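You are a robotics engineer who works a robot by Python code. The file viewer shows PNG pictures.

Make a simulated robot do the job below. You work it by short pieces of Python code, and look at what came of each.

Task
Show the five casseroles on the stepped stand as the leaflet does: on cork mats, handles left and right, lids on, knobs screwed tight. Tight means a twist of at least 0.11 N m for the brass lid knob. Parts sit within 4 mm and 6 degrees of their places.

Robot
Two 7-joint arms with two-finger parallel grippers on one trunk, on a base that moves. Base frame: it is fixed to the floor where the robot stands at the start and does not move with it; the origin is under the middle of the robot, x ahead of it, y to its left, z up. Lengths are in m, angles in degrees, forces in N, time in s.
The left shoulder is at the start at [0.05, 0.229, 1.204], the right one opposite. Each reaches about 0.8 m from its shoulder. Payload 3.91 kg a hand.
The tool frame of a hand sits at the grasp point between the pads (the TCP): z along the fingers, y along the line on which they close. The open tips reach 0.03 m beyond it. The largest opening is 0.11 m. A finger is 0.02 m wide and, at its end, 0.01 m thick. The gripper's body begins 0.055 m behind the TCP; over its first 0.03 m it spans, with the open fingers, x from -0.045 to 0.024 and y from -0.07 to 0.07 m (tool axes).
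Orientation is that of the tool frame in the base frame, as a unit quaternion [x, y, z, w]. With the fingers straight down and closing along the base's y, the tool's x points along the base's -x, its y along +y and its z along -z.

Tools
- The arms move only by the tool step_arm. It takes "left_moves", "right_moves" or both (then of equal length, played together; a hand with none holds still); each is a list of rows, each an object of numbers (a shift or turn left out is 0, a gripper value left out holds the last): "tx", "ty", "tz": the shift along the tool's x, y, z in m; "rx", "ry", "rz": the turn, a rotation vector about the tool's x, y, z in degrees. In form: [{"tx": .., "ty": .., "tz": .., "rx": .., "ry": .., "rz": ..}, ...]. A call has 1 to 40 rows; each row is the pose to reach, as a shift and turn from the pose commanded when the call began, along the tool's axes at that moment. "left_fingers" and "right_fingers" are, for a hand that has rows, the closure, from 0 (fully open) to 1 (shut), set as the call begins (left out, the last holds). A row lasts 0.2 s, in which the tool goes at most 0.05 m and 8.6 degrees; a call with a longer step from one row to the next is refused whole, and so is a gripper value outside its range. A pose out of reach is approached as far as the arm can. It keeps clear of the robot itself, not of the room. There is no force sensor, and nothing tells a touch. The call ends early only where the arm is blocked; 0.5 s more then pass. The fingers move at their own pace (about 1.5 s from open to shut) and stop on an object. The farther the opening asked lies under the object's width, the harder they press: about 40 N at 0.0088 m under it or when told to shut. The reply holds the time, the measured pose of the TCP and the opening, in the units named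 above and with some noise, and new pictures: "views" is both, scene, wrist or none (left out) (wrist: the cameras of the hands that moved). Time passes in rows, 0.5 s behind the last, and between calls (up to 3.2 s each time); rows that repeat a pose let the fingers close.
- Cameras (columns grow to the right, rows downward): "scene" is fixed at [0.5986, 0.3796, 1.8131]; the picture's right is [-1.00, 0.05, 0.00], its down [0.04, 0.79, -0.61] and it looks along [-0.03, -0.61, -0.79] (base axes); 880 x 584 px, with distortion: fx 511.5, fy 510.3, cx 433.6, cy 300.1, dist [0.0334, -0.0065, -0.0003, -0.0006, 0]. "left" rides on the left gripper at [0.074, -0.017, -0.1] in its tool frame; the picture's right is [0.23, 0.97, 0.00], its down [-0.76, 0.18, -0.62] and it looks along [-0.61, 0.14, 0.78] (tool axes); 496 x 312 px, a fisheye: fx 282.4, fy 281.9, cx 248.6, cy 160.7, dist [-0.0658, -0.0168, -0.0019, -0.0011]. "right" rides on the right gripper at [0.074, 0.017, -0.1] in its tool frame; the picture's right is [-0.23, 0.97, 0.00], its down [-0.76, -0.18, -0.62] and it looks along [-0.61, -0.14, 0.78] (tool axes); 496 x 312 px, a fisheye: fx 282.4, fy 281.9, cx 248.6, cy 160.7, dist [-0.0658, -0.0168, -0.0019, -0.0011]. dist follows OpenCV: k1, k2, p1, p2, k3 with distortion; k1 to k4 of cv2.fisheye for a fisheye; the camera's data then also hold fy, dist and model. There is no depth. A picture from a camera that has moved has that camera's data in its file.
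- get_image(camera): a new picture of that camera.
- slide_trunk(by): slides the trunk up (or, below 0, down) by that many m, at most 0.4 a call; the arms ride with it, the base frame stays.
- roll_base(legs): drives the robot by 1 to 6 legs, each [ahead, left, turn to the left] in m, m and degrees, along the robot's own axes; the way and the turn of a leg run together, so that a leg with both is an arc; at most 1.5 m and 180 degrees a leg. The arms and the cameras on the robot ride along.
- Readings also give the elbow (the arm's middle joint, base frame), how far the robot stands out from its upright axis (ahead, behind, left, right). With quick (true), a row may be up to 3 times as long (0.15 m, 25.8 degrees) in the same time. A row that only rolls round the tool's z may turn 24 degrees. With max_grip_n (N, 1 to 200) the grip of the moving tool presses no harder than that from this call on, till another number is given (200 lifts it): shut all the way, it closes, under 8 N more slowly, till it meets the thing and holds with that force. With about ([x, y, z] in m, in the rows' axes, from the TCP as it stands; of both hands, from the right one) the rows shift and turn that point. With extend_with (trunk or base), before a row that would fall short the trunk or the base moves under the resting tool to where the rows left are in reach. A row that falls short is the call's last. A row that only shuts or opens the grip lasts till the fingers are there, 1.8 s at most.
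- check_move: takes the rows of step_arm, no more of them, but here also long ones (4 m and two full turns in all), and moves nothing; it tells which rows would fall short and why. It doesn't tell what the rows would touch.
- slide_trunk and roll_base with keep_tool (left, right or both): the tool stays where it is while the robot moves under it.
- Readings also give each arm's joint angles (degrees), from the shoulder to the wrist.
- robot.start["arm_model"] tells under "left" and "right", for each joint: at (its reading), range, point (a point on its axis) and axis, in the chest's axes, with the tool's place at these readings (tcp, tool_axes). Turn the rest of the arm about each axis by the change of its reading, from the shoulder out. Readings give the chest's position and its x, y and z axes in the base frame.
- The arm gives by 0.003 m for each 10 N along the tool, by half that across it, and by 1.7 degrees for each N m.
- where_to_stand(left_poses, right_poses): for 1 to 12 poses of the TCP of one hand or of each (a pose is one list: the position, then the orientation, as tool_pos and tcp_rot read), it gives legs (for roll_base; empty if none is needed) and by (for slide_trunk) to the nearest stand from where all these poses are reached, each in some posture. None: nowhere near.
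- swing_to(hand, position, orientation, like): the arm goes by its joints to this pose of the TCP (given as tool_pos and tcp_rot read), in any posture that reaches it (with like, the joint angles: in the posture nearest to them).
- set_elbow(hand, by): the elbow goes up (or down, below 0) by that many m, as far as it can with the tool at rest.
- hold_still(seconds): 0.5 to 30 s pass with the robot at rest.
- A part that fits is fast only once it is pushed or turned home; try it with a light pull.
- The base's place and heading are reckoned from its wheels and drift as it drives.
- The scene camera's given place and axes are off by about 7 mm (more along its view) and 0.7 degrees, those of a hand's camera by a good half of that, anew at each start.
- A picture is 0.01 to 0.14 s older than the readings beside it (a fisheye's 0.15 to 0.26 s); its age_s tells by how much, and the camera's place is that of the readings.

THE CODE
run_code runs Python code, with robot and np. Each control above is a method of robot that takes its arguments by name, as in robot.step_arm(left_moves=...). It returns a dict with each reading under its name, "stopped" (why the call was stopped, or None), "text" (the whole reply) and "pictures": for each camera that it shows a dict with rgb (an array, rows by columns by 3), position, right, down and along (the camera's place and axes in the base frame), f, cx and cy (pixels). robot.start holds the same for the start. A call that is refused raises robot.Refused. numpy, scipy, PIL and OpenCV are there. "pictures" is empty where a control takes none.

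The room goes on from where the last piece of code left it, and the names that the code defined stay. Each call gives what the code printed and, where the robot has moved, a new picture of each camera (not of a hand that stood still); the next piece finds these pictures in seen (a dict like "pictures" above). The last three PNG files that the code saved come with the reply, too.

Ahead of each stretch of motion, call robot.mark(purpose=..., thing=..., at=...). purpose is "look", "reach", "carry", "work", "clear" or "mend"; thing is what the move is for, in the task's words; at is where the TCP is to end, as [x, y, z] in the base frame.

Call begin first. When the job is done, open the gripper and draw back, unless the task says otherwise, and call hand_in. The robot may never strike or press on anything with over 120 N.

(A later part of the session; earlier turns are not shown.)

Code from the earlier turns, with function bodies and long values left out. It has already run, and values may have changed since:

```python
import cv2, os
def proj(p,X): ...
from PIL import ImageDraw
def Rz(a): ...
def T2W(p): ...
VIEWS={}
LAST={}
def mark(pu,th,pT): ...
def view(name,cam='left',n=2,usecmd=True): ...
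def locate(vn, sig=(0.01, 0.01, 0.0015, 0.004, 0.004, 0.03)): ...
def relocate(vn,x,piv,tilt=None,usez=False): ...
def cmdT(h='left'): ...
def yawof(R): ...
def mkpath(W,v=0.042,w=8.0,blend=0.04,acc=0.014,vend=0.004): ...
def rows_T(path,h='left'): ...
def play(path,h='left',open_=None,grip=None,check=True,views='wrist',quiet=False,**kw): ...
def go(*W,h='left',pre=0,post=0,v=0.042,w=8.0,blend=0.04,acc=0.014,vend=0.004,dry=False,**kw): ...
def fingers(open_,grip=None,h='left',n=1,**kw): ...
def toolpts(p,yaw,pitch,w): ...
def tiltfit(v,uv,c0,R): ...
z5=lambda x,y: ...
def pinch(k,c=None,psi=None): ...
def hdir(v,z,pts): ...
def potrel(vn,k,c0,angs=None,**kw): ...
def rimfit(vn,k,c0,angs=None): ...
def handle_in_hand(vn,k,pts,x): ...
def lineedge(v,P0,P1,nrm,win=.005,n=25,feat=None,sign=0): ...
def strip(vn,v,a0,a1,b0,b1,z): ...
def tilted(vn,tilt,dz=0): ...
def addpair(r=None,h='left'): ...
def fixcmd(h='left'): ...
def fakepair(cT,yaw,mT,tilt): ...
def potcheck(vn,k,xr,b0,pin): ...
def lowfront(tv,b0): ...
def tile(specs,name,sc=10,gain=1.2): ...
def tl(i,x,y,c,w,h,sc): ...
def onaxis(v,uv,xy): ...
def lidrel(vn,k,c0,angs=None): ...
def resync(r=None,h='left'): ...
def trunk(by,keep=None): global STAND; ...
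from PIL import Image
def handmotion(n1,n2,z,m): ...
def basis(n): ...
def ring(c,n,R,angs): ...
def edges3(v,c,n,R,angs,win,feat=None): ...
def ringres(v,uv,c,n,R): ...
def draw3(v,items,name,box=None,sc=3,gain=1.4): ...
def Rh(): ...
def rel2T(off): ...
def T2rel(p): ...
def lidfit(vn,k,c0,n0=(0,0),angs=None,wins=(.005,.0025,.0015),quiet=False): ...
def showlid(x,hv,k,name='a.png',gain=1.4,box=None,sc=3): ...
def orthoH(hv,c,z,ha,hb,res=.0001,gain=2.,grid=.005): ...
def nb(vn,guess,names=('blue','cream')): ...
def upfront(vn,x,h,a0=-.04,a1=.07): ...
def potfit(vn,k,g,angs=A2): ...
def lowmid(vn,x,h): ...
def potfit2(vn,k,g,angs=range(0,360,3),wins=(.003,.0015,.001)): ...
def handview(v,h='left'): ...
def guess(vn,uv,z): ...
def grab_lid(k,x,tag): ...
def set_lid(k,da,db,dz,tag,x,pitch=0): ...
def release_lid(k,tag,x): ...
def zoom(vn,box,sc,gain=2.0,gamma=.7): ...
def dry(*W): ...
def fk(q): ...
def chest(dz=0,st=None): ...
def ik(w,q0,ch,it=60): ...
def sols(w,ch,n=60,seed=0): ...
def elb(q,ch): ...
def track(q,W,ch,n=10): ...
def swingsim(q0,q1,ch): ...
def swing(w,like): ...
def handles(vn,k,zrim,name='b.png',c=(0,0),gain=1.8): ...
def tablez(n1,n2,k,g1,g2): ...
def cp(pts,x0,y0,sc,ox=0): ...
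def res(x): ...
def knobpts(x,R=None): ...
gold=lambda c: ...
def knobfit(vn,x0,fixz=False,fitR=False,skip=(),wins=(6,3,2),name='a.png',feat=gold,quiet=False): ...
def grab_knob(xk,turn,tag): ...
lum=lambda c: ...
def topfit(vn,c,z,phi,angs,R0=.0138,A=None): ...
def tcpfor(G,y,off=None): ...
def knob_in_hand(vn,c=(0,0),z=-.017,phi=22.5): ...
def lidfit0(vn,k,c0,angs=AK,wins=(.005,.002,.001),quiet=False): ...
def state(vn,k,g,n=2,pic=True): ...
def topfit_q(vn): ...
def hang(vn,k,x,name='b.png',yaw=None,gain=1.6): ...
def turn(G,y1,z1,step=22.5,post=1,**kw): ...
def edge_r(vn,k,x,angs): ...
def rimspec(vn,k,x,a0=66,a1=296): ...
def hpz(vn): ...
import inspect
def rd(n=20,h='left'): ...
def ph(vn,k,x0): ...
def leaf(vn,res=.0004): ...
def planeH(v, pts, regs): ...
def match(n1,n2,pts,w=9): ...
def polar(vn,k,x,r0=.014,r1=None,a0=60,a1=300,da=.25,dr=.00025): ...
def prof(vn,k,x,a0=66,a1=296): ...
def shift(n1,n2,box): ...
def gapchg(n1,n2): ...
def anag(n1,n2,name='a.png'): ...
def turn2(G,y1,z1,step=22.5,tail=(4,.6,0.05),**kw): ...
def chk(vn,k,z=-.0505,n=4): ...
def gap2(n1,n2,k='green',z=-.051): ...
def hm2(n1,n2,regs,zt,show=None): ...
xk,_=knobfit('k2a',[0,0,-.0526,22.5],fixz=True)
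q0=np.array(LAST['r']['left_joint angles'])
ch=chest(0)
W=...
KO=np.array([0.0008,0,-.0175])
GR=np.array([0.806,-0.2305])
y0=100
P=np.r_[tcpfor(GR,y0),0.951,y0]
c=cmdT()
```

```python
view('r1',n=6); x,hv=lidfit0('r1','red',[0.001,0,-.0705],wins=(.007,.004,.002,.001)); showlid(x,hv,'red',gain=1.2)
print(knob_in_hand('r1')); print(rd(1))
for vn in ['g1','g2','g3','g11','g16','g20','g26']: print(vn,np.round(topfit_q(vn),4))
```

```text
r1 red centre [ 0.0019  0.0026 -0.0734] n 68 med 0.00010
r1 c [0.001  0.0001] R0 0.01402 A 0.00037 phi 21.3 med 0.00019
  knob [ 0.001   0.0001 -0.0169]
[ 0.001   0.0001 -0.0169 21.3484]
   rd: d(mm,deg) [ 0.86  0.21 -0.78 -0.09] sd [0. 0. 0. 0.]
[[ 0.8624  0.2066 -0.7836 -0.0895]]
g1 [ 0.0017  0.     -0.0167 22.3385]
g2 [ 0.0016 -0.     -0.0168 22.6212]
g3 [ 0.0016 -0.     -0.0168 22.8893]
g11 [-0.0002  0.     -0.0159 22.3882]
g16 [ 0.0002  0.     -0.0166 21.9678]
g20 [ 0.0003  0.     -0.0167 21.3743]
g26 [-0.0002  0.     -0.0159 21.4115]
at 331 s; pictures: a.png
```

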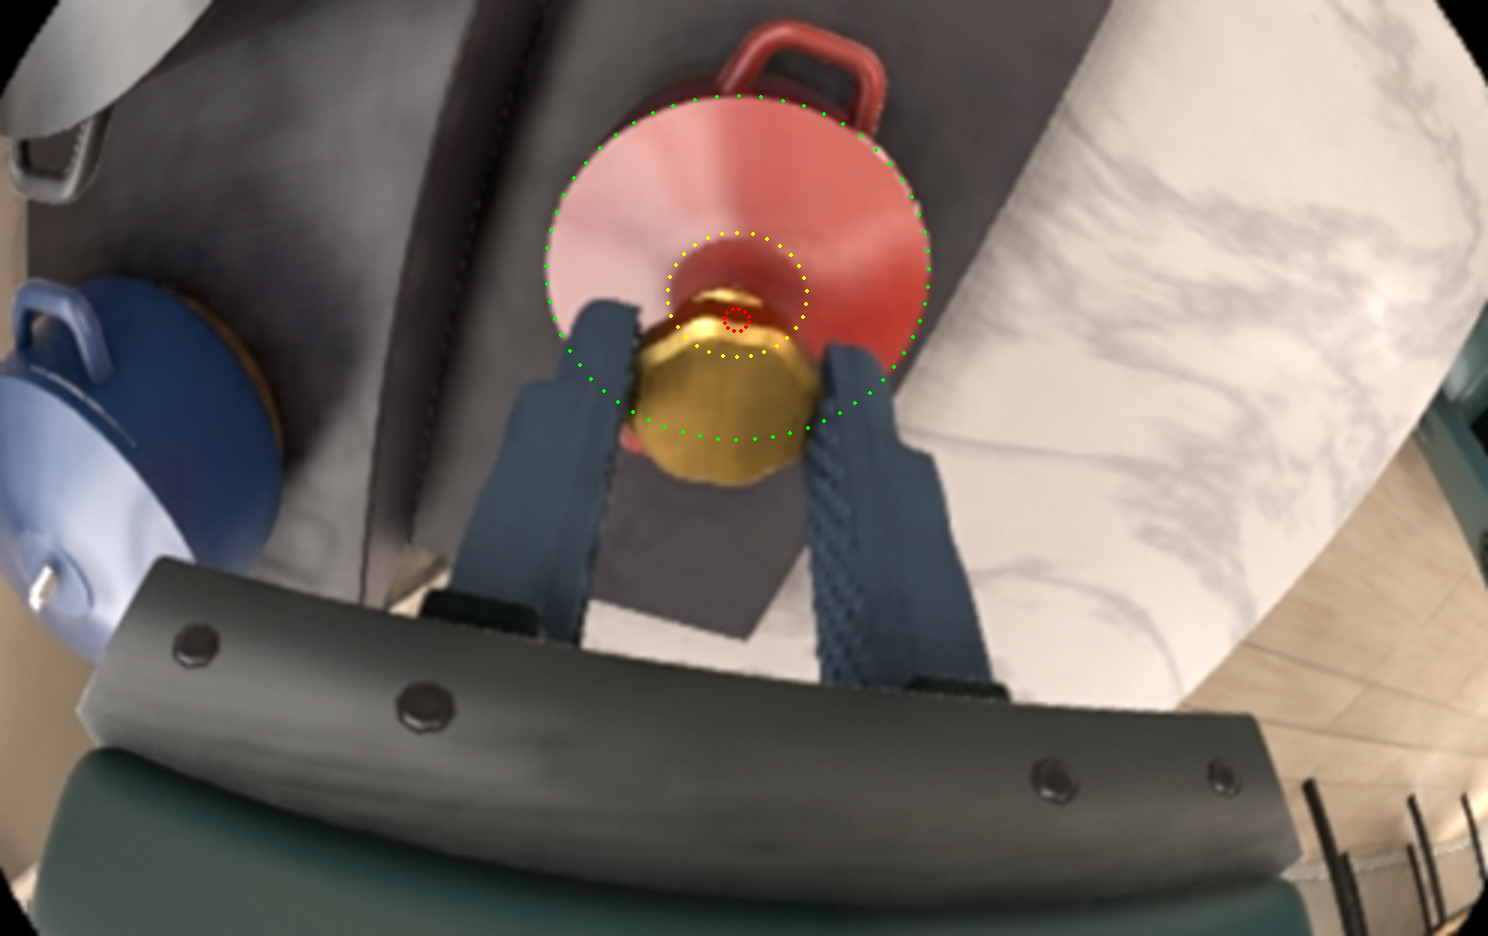

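```python
KO=np.array([0.0010,0.0001,-.0169])
def creep(P,fr=(.55,.88,.98,1),**kw):
    c=cmdT(); P=np.r_[P,c[len(P):]]; return play(np.array([np.r_[c+(P-c)*f,0] for f in fr]),**kw)
def over(x,z):  # TCP target so that the knob's axis is over the lid fitted as x
    c=cmdT(); d=Rz(np.radians(c[3]))@np.r_[x[:2]-KO[:2],0]; return np.r_[c[:2]+d[:2],z,c[3]]
creep(over(x,0.9448))
```

```text
t 332.1 stop None | meas [ 0.8025 -0.2303  0.9448] yaw 99.63 tilt [0.26 0.25] | cmd [  0.8035  -0.2308   0.9448 100.    ] | d(mm) [-1.   0.5  0. ] | w 0.0308 
   q [62.2, 82.1, -77.6, 106.0, 81.8, -76.4, 152.9] elbow [ 0.6105 -0.0077  1.2058] chest z 1.2324
at 332 s; pictures: scene, left
```

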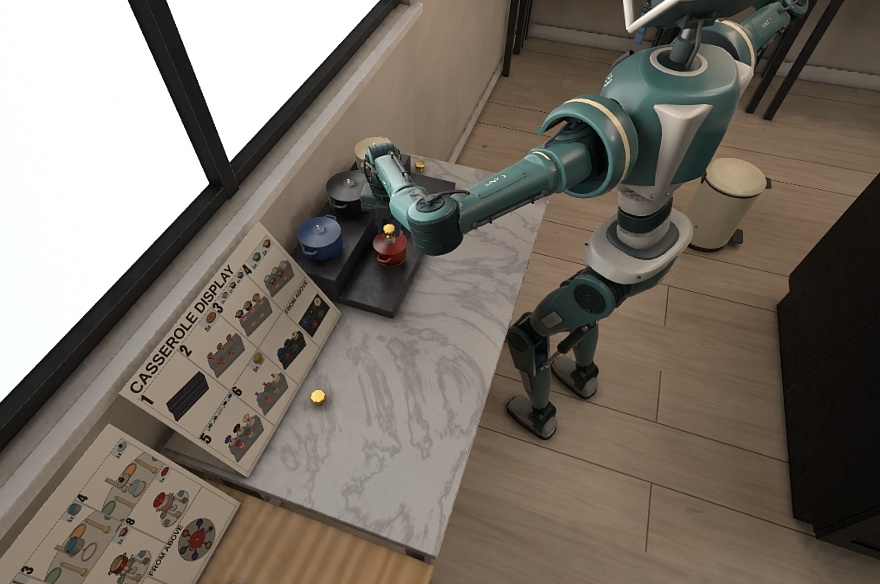

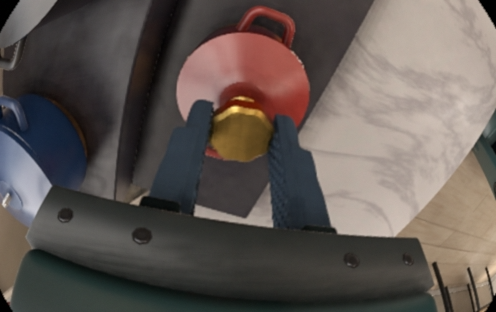

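```python
view('r2',n=6); x,hv=lidfit0('r2','red',[0.001,0,-.066],wins=(.007,.004,.002,.001)); showlid(x,hv,'red',gain=1.2); rd(1); hang('r2','red',x,name=None)
```

```text
r2 red centre [ 0.001   0.0004 -0.0652] n 69 med 0.00008
   rd: d(mm,deg) [-0.08  0.04 -0.8  -0.17] sd [0. 0. 0. 0.]
   handles (deg, quality) [(-8.2, 0.57), (1.6, 0.69)]
at 332 s; pictures: a.png
```

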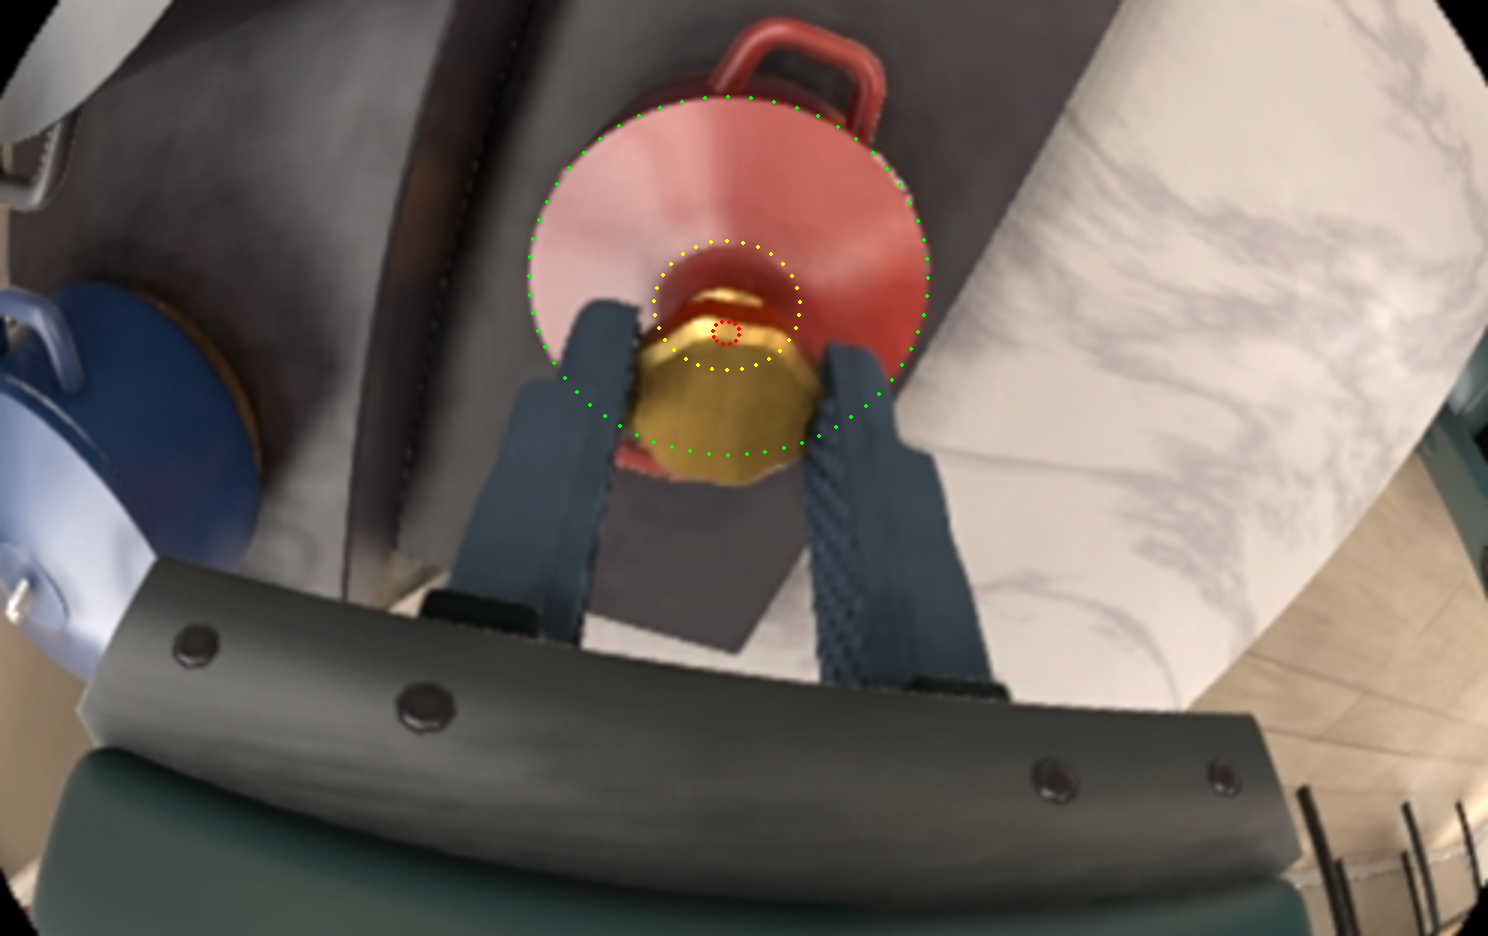

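```python
P=over(x,0.9318); GR=P[:2]+(Rz(np.radians(P[3]))@np.r_[KO[:2],0])[:2]; print(GR)
creep(P,fr=(.25,.5,.72,.9,.98,1))
x=state('r3','red',[0.001,0,-.0545],n=6); rd(1); hang('r3','red',x,name=None)
```

```text
[ 0.803  -0.2299]
t 333.4 stop None | meas [ 0.805  -0.2294  0.9332] yaw 99.79 tilt [-0.1   0.05] | cmd [  0.8033  -0.2309   0.9318 100.    ] | d(mm) [1.7 1.5 1.4] | w 0.0308 
   q [61.1, 81.4, -78.1, 104.8, 81.5, -75.1, 152.6] elbow [ 0.6118 -0.013   1.2035] chest z 1.2326
r3 yaw 100 lid [  0.1  -0.  -54.4] knob [  0.9   0.1 -16.4] phi 21.3 | knob top above lid edge 38.0
   rd: d(mm,deg) [ 2.64  1.81  2.19 -0.14] sd [0. 0. 0. 0.]
   handles (deg, quality) [(3.1, 0.38), (1.7, 0.62)]
at 333 s; pictures: scene, left, a.png
```

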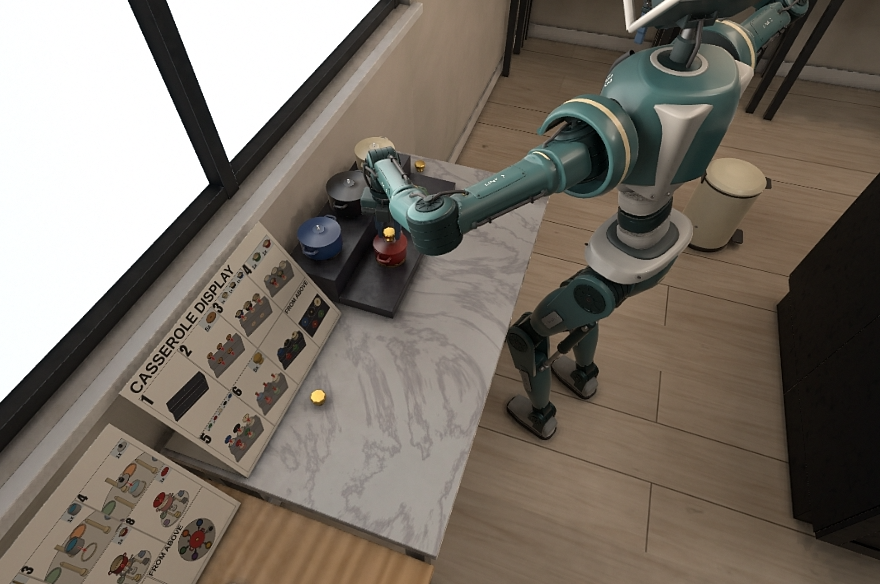

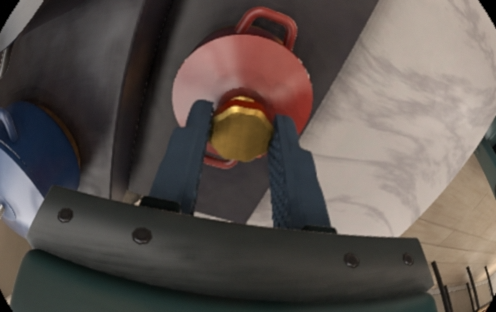

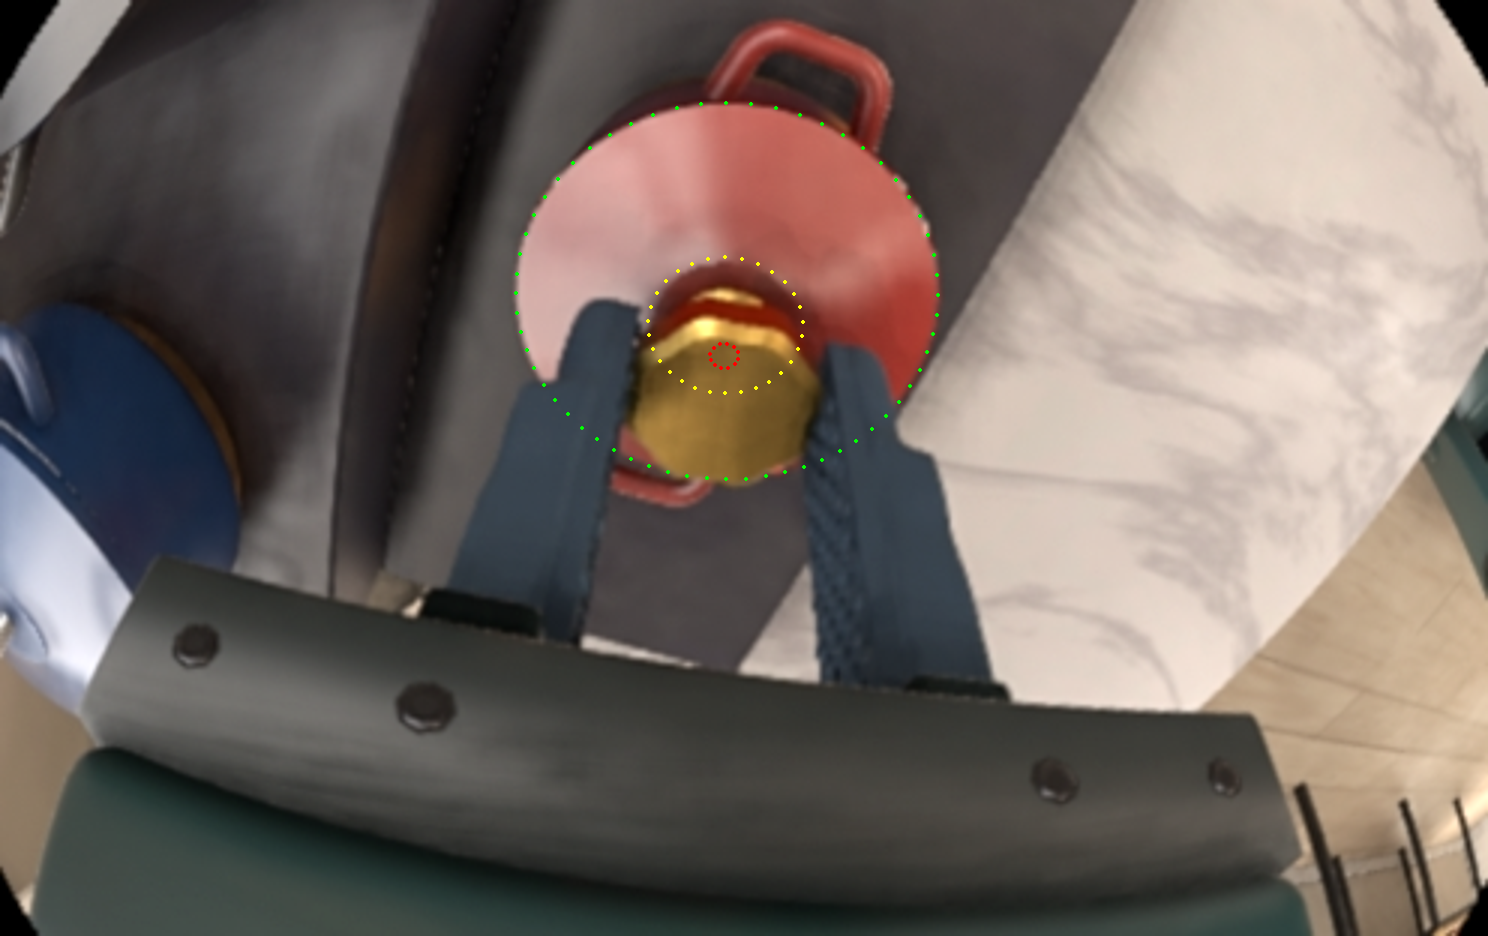

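```python
mark('work','brass lid knob on the red lid',np.r_[GR,0.930])
def stroke(G,y1,z0,z1,step=23.5,tail=(4,.5),**kw):
    c=cmdT(); D=c[3]-y1; ang=[6.]; D0=D-tail[0]; n=int(np.ceil((D0-6)/step-1e-6)); ang+=[6+(D0-6)*i/n for i in range(1,n+1)]+[D-t for t in tail[1:]]+[D]
    pth=[np.r_[tcpfor(G,c[3]-a),z0+(z1-z0)*a/D,c[3]-a,0] for a in ang]
    return play(np.array(pth),**kw)
stroke(GR,-215,0.9313,0.9304)
x=state('r4','red',[0.001,0,-.054],n=6); rd(1); hang('r4','red',x,name=None)
```

```text
t 336.8 stop None | meas [ 0.8043 -0.2291  0.9328] yaw 144.97 tilt [-0.11  0.01] | cmd [   0.8039   -0.2304    0.9304 -215.    ] | d(mm) [0.4 1.2 2.4] | w 0.0308 
   q [66.5, 81.5, -84.2, 104.6, 82.2, -74.1, -162.2] elbow [ 0.6147 -0.011   1.2087] chest z 1.2328
r4 yaw -215 lid [  0.1  -0.  -53.6] knob [  2.1   0.2 -16. ] phi 23.8 | knob top above lid edge 37.6
   rd: d(mm,deg) [-0.88  1.01  1.93  0.13] sd [0. 0. 0. 0.]
   handles (deg, quality) [(8.3, 0.48), (7.5, 0.72)]
at 337 s; pictures: scene, left, a.png
```

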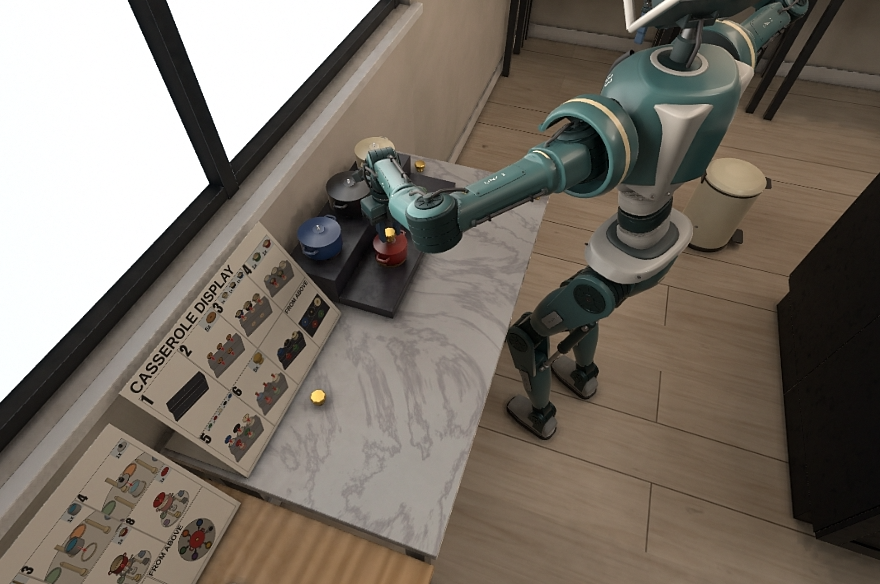

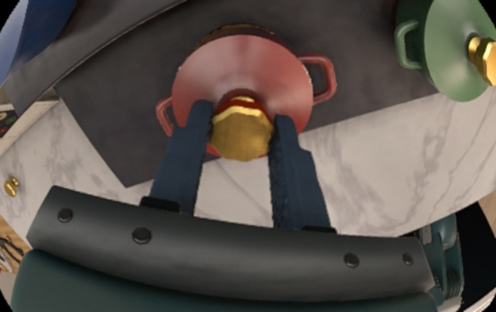

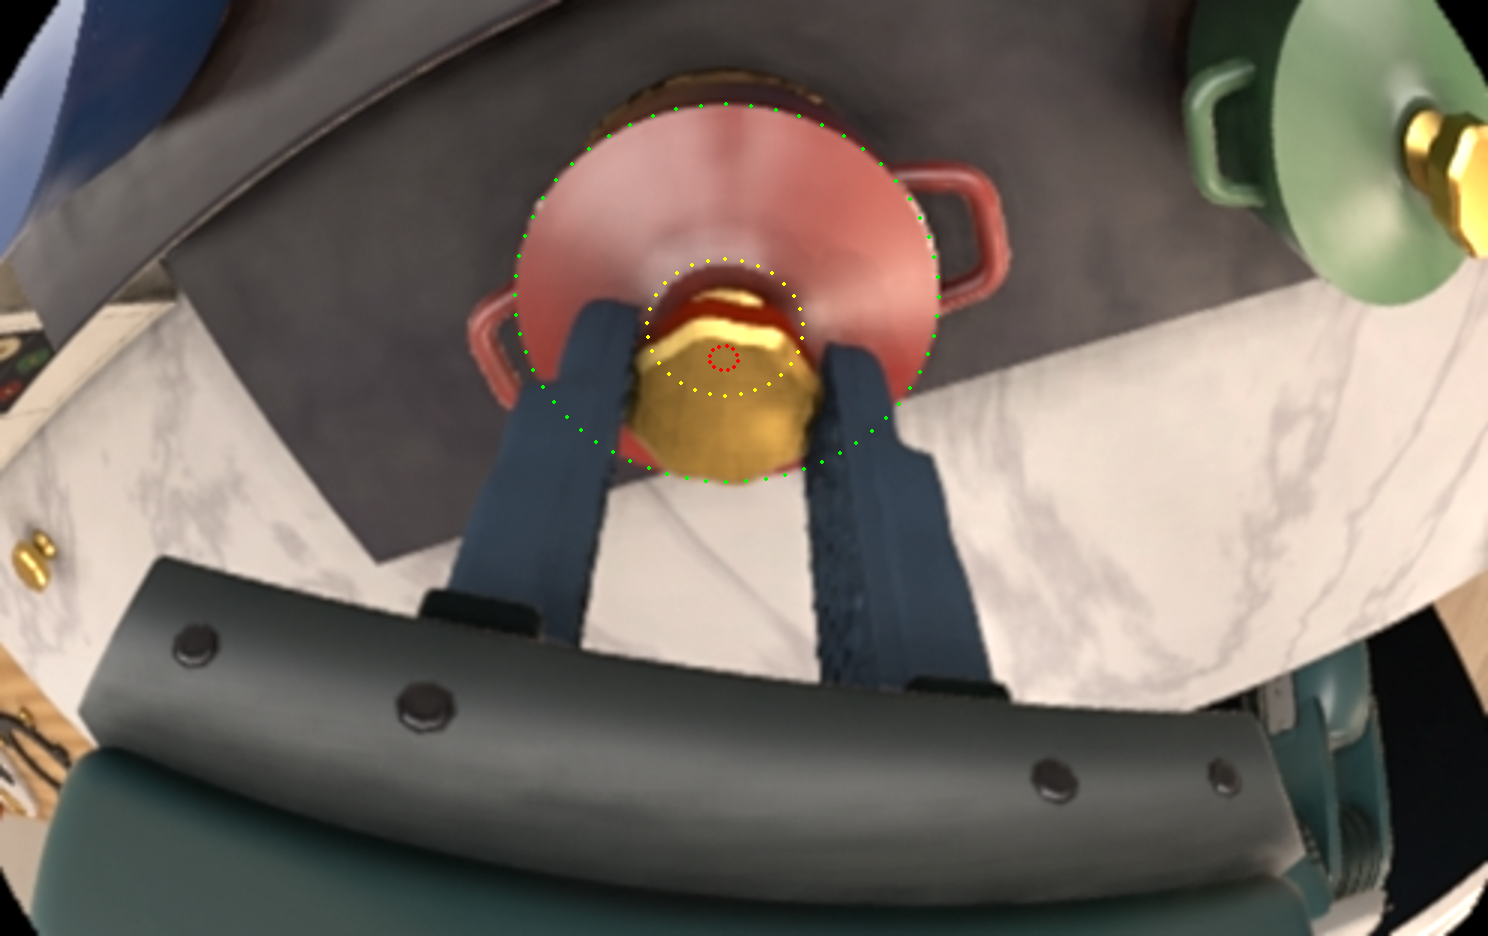

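```python
def top(vn,x,k,name,zs=None,S=.09):
    hv=handview(VIEWS[vn]); yaw=cmdT()[3] if zs is None else zs; ims=[]
    for z in (x[2]-.0105,):
        t=np.arange(S,-S,-.0002); Aa,Bb=np.meshgrid(t,t,indexing='ij'); Pw=np.stack([Aa.ravel(),Bb.ravel(),0*Aa.ravel()],1)
        P=Pw@Rz(np.radians(-yaw)).T+np.r_[x[:2],z]; uv=proj(hv,T2W(P)).astype(np.float32).reshape(len(t),len(t),2)
        im=Image.fromarray(np.clip(cv2.remap(VIEWS[vn]['f32'].astype(np.float32),uv[...,0],uv[...,1],cv2.INTER_CUBIC)*1.4,0,255).astype(np.uint8)); d=ImageDraw.Draw(im,'RGBA'); n=len(t)
        for g in range(-4,5): d.line([(0,n/2+g*100),(n,n/2+g*100)],fill=(0,255,255,200 if g==0 else 70))
        d.line([(n/2,0),(n/2,n)],fill=(0,255,255,200)); im.save(name)
top('r4',x,'red','a.png'); hang('r4','red',x,name='b.png'); print(VIEWS['r4'].get('age_s'))
x3,_=lidfit0('r3','red',[0,0,-.0544],quiet=True); top('r3',x3,'red','c.png',100)
```

```text
handles (deg, quality) [(8.3, 0.48), (7.5, 0.72)]
0.2
at 337 s; pictures: a.png, b.png, c.png
```

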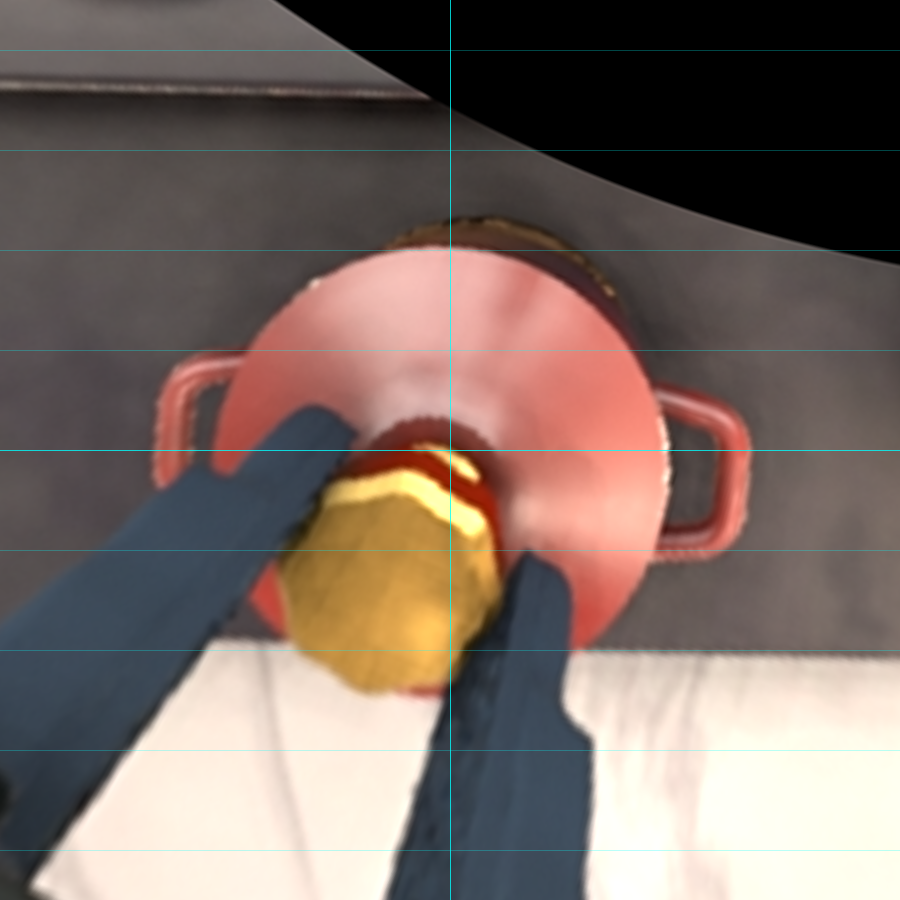

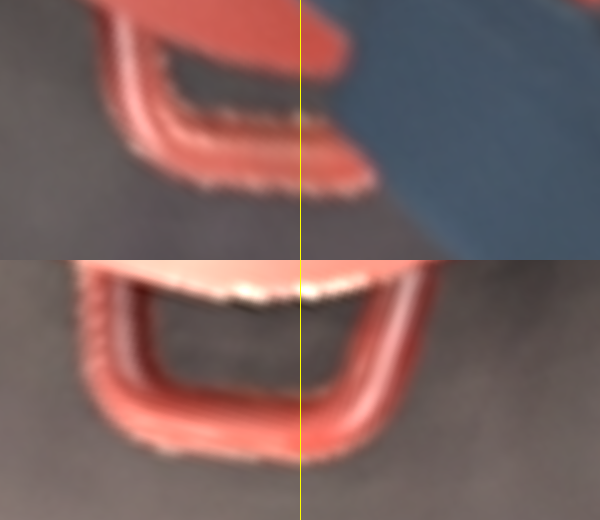

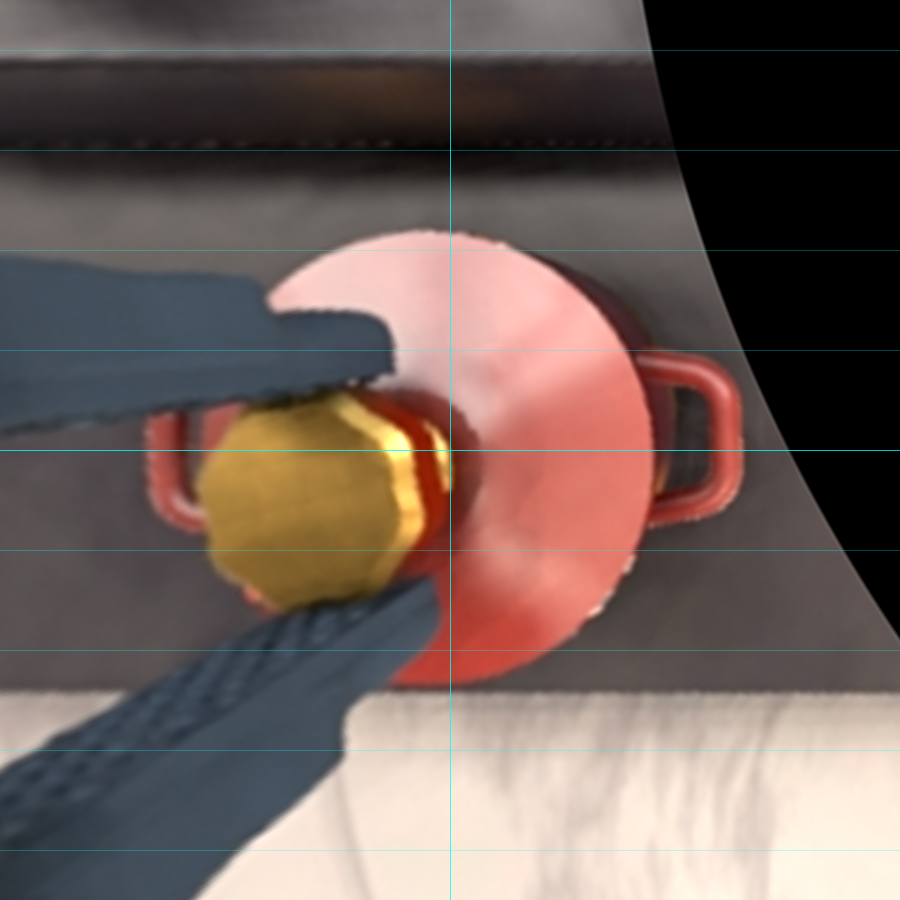

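```python
def wind(G,y1,z,open_=0.046,step=23.5,tail=(4,.5,.05),**kw):
    c=cmdT(); D=y1-c[3]; D0=D-tail[0]; n=int(np.ceil((D0-2)/step-1e-6)); ang=[0,2]+[2+(D0-2)*i/n for i in range(1,n+1)]+[D-t for t in tail[1:]]+[D]
    pth=[np.r_[c[:2]+(np.array(G)-c[:2])*min(1,i/4),z,c[3]+a,0] for i,a in enumerate(ang)]
    return play(np.array(pth),open_=open_,**kw)
wind(GR,100,0.9332)
x=state('r5','red',[0.0,0,-.053],n=8,pic=False); rd(1); top('r5',x,'red','a.png'); anag('r3','r5','b.png')
```

```text
t 340.7 stop None | meas [ 0.8027 -0.2294  0.9332] yaw 100.04 tilt [0.16 0.05] | cmd [  0.803   -0.2299   0.9332 100.    ] | d(mm) [-0.3  0.5  0. ] | w 0.046 
   q [62.2, 81.6, -79.4, 105.1, 81.6, -74.7, 153.0] elbow [ 0.6144 -0.0111  1.2075] chest z 1.2325
r5 yaw 100 lid [  0.6  -1.3 -54. ] knob [  1.3  -1.5 -17.1] phi 22.0 | knob top above lid edge 36.9
   rd: d(mm,deg) [-0.06 -0.   -0.02  0.1 ] sd [0. 0. 0. 0.]
at 341 s; pictures: scene, left, a.png, b.png
```

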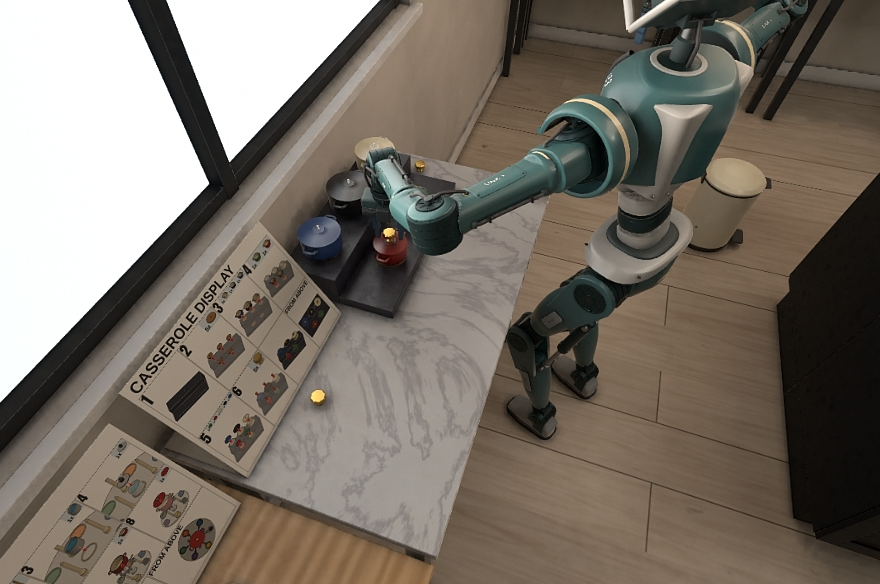

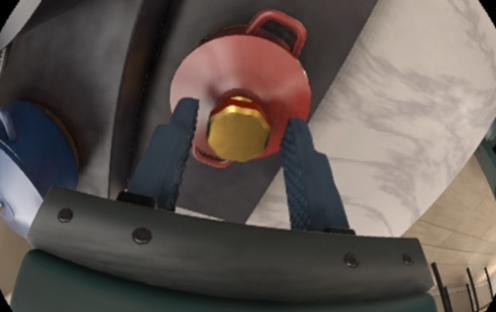

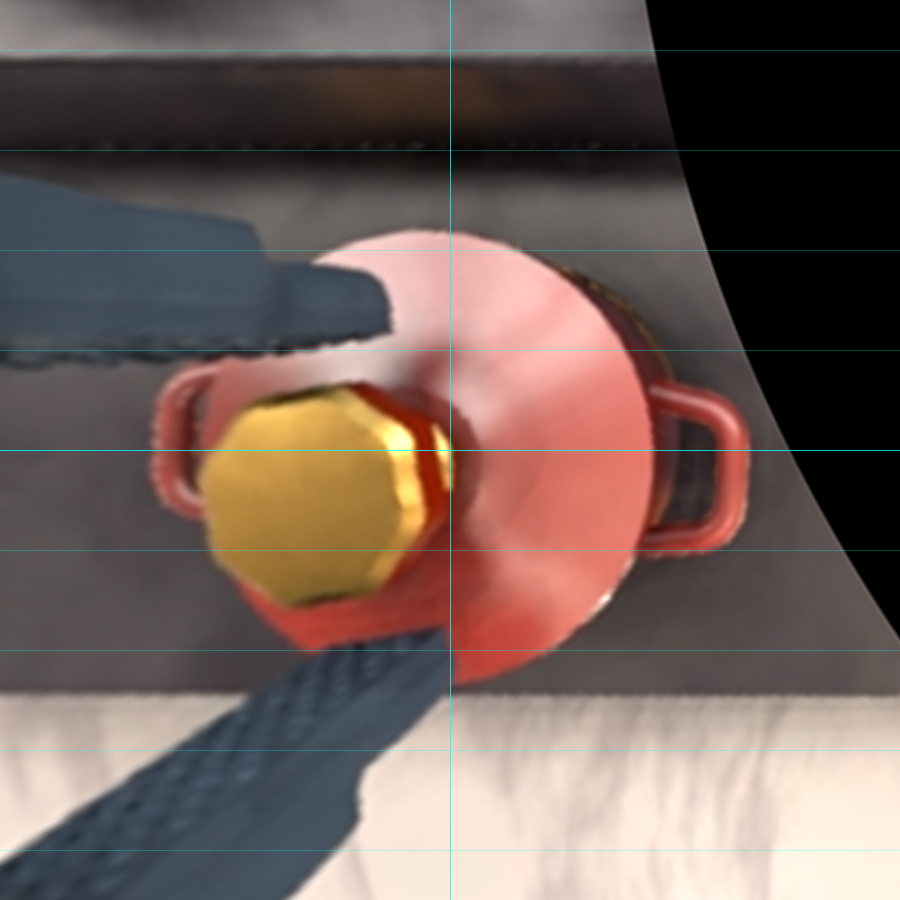

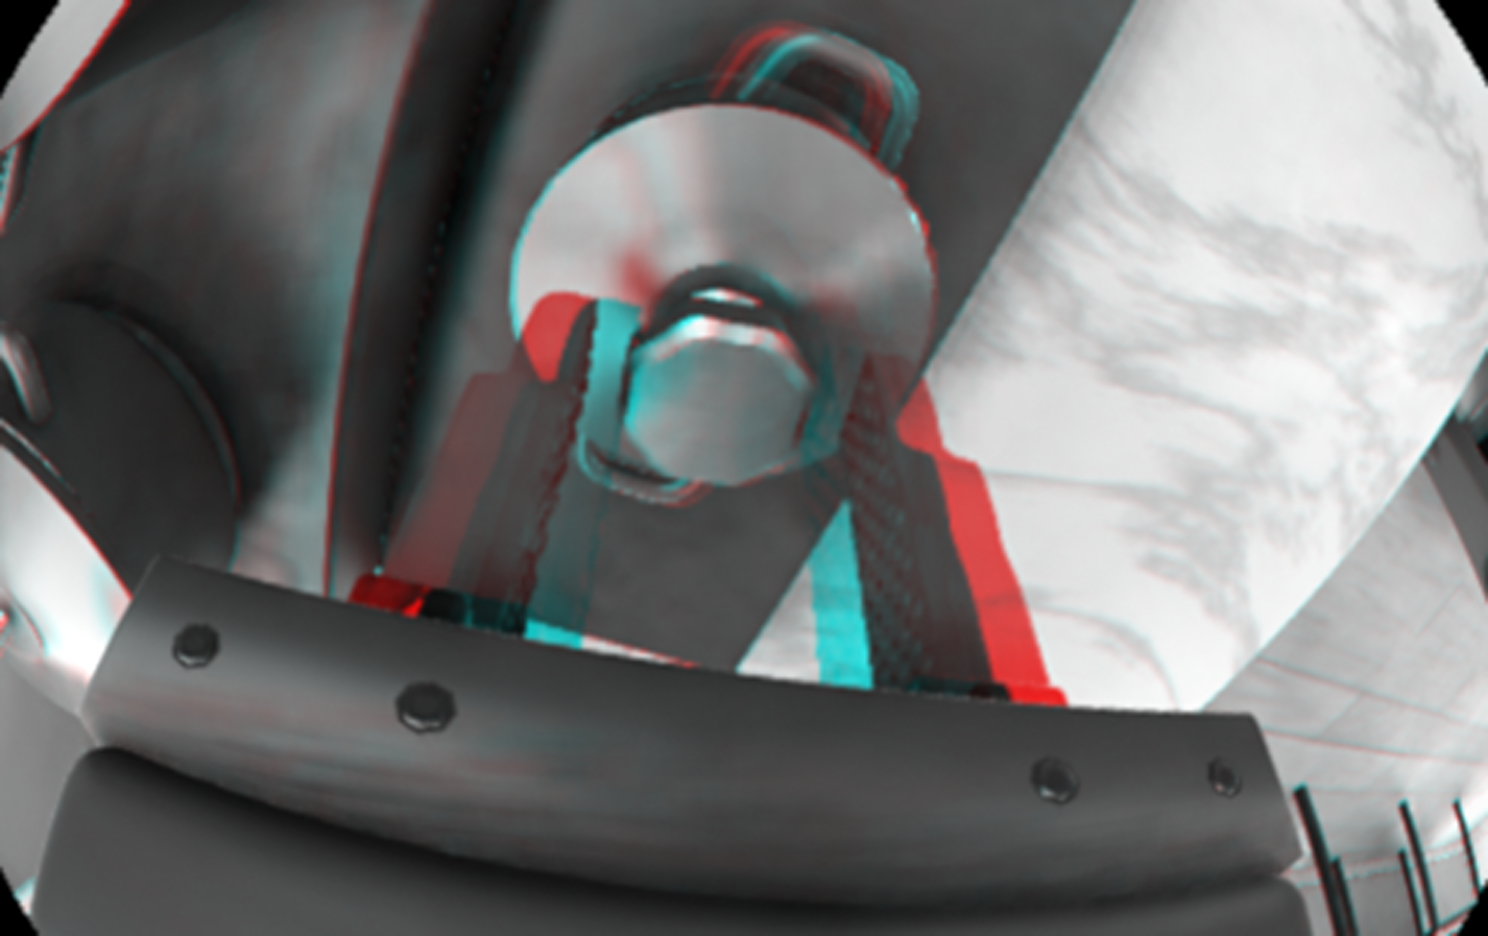

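```python
def rect(vn,x,yaw,S=.09,dz=-.0105):
    hv=handview(VIEWS[vn]); t=np.arange(S,-S,-.0002); Aa,Bb=np.meshgrid(t,t,indexing='ij'); Pw=np.stack([Aa.ravel(),Bb.ravel(),0*Aa.ravel()],1)
    P=Pw@Rz(np.radians(-yaw)).T+np.r_[x[:2],x[2]+dz]; uv=proj(hv,T2W(P)).astype(np.float32).reshape(len(t),len(t),2)
    return cv2.remap(VIEWS[vn]['f32'].astype(np.float32),uv[...,0],uv[...,1],cv2.INTER_CUBIC)
REF={}
def setref(k,vn,x,yaw,boxes,cent): REF[k]=dict(im=rect(vn,x,yaw),boxes=boxes,cent=np.array(cent,float))
def potpose(vn,k,x,yaw=None):
    yaw=cmdT()[3] if yaw is None else yaw; im=rect(vn,x,yaw); R=REF[k]; C=[];Q=[]
    for (x0,y0,x1,y1),c in zip(R['boxes'],R['cent']):
        s=cv2.matchTemplate(im[y0-45:y1+45,x0-25:x1+25],R['im'][y0:y1,x0:x1],cv2.TM_CCOEFF_NORMED); j,i=np.unravel_index(s.argmax(),s.shape); C.append(c+[i-25,j-45]); Q.append(s.max())
    C=np.array(C); ang=np.degrees(np.arctan2(-(C[1,1]-C[0,1]),C[1,0]-C[0,0])); mid=C.mean(0); off=np.array([450-mid[1],450-mid[0]])*.0002
    c=cmdT(); L=c[:2]+(Rz(np.radians(yaw))@np.r_[x[:2],0])[:2]
    print('   pot angle %.1f  centre from lid (mm)'%ang,np.round(off*1000,1),'lid',np.round(L,4),'pot',np.round(L+off,4),'q',np.round(Q,2)); return ang,L+off
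setref('red','r5',x,100,[(140,372,196,525),(668,372,760,568)],[(170,442),(730,470)])
potpose('r5','red',x); potpose('r3','red',x3)
GR=np.array([0.8029,-0.2287]); KO=np.array([0,0,-.017])
play(np.array([np.r_[GR,0.9332,100,0]]*2),open_=0.0,grip=200)
x=state('r6','red',[0.0,0,-.053],n=4,pic=False)
```

```text
pot angle -2.9  centre from lid (mm) [-1.2  0. ] lid [ 0.8042 -0.2291] pot [ 0.803  -0.2291] q [1. 1.]
   pot angle 1.6  centre from lid (mm) [0.8 1.1] lid [ 0.803  -0.2298] pot [ 0.8038 -0.2287] q [0.68 0.94]
t 341.3 stop None | meas [ 0.8028 -0.2299  0.9329] yaw 99.95 tilt [0.16 0.05] | cmd [  0.8029  -0.2287   0.9332 100.    ] | d(mm) [-0.1 -1.2 -0.3] | w 0.0309 
   q [62.2, 81.8, -79.4, 105.2, 81.6, -74.6, 152.8] elbow [ 0.6144 -0.0111  1.2075] chest z 1.2325
r6 yaw 100 lid [ -0.2  -0.5 -54.3] knob [  0.8  -0.5 -17.3] phi 20.7 | knob top above lid edge 37.0
at 341 s; pictures: scene, left
```

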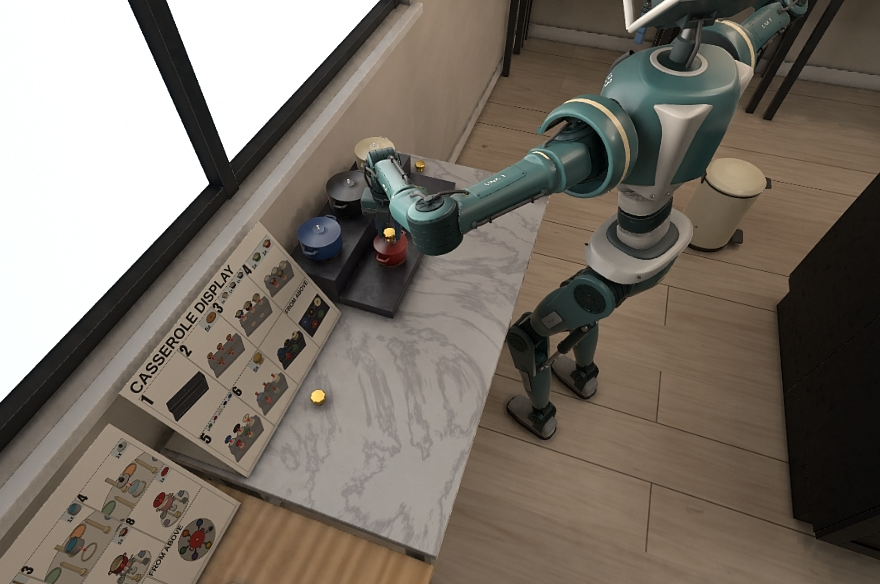

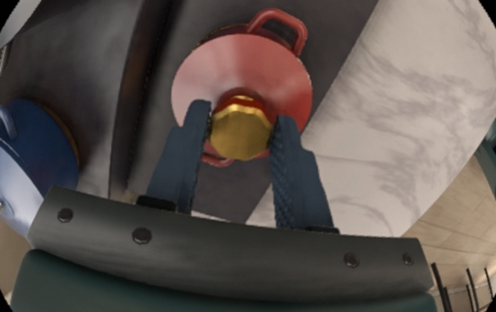

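```python
KO=np.array([0.0002,0,-.017])
stroke(GR,-215,0.9302,0.9293,tail=(4,))
view('r7',n=3)
wind(GR,100,0.9322)
x=state('r8','red',[0.0,0,-.053],n=8,pic=False); potpose('r8','red',x); top('r8',x,'red','a.png'); gap2('r5','r8','red',-.054)
```

```text
t 344.7 stop None | meas [ 0.8021 -0.2297  0.9334] yaw 145.38 tilt [-0.09  0.24] | cmd [   0.8031   -0.2288    0.9293 -215.    ] | d(mm) [-0.9 -0.8  4.1] | w 0.0308 
   q [65.8, 81.6, -83.7, 105.0, 81.9, -74.2, -161.8] elbow [ 0.6157 -0.0122  1.2074] chest z 1.2321
t 348.7 stop None | meas [ 0.8027 -0.2287  0.9314] yaw 100.20 tilt [0.01 0.26] | cmd [  0.8029  -0.2287   0.9322 100.    ] | d(mm) [-0.2 -0.  -0.8] | w 0.0461 
   q [60.2, 81.5, -77.5, 105.0, 81.2, -75.0, 153.0] elbow [ 0.614  -0.0099  1.2038] chest z 1.2337
r8 yaw 100 lid [  0.3   0.4 -52.7] knob [  0.8   0.1 -17. ] phi 23.4 | knob top above lid edge 35.7
   pot angle -3.7  centre from lid (mm) [ 0.8 -0.5] lid [ 0.8025 -0.2285] pot [ 0.8033 -0.229 ] q [0.96 0.98]
r5 -> r8 lid d [-0.31  1.65  1.27] knob dz [ 0.85  0.93 -0.17] closed 0.89
at 349 s; pictures: scene, left, a.png
```

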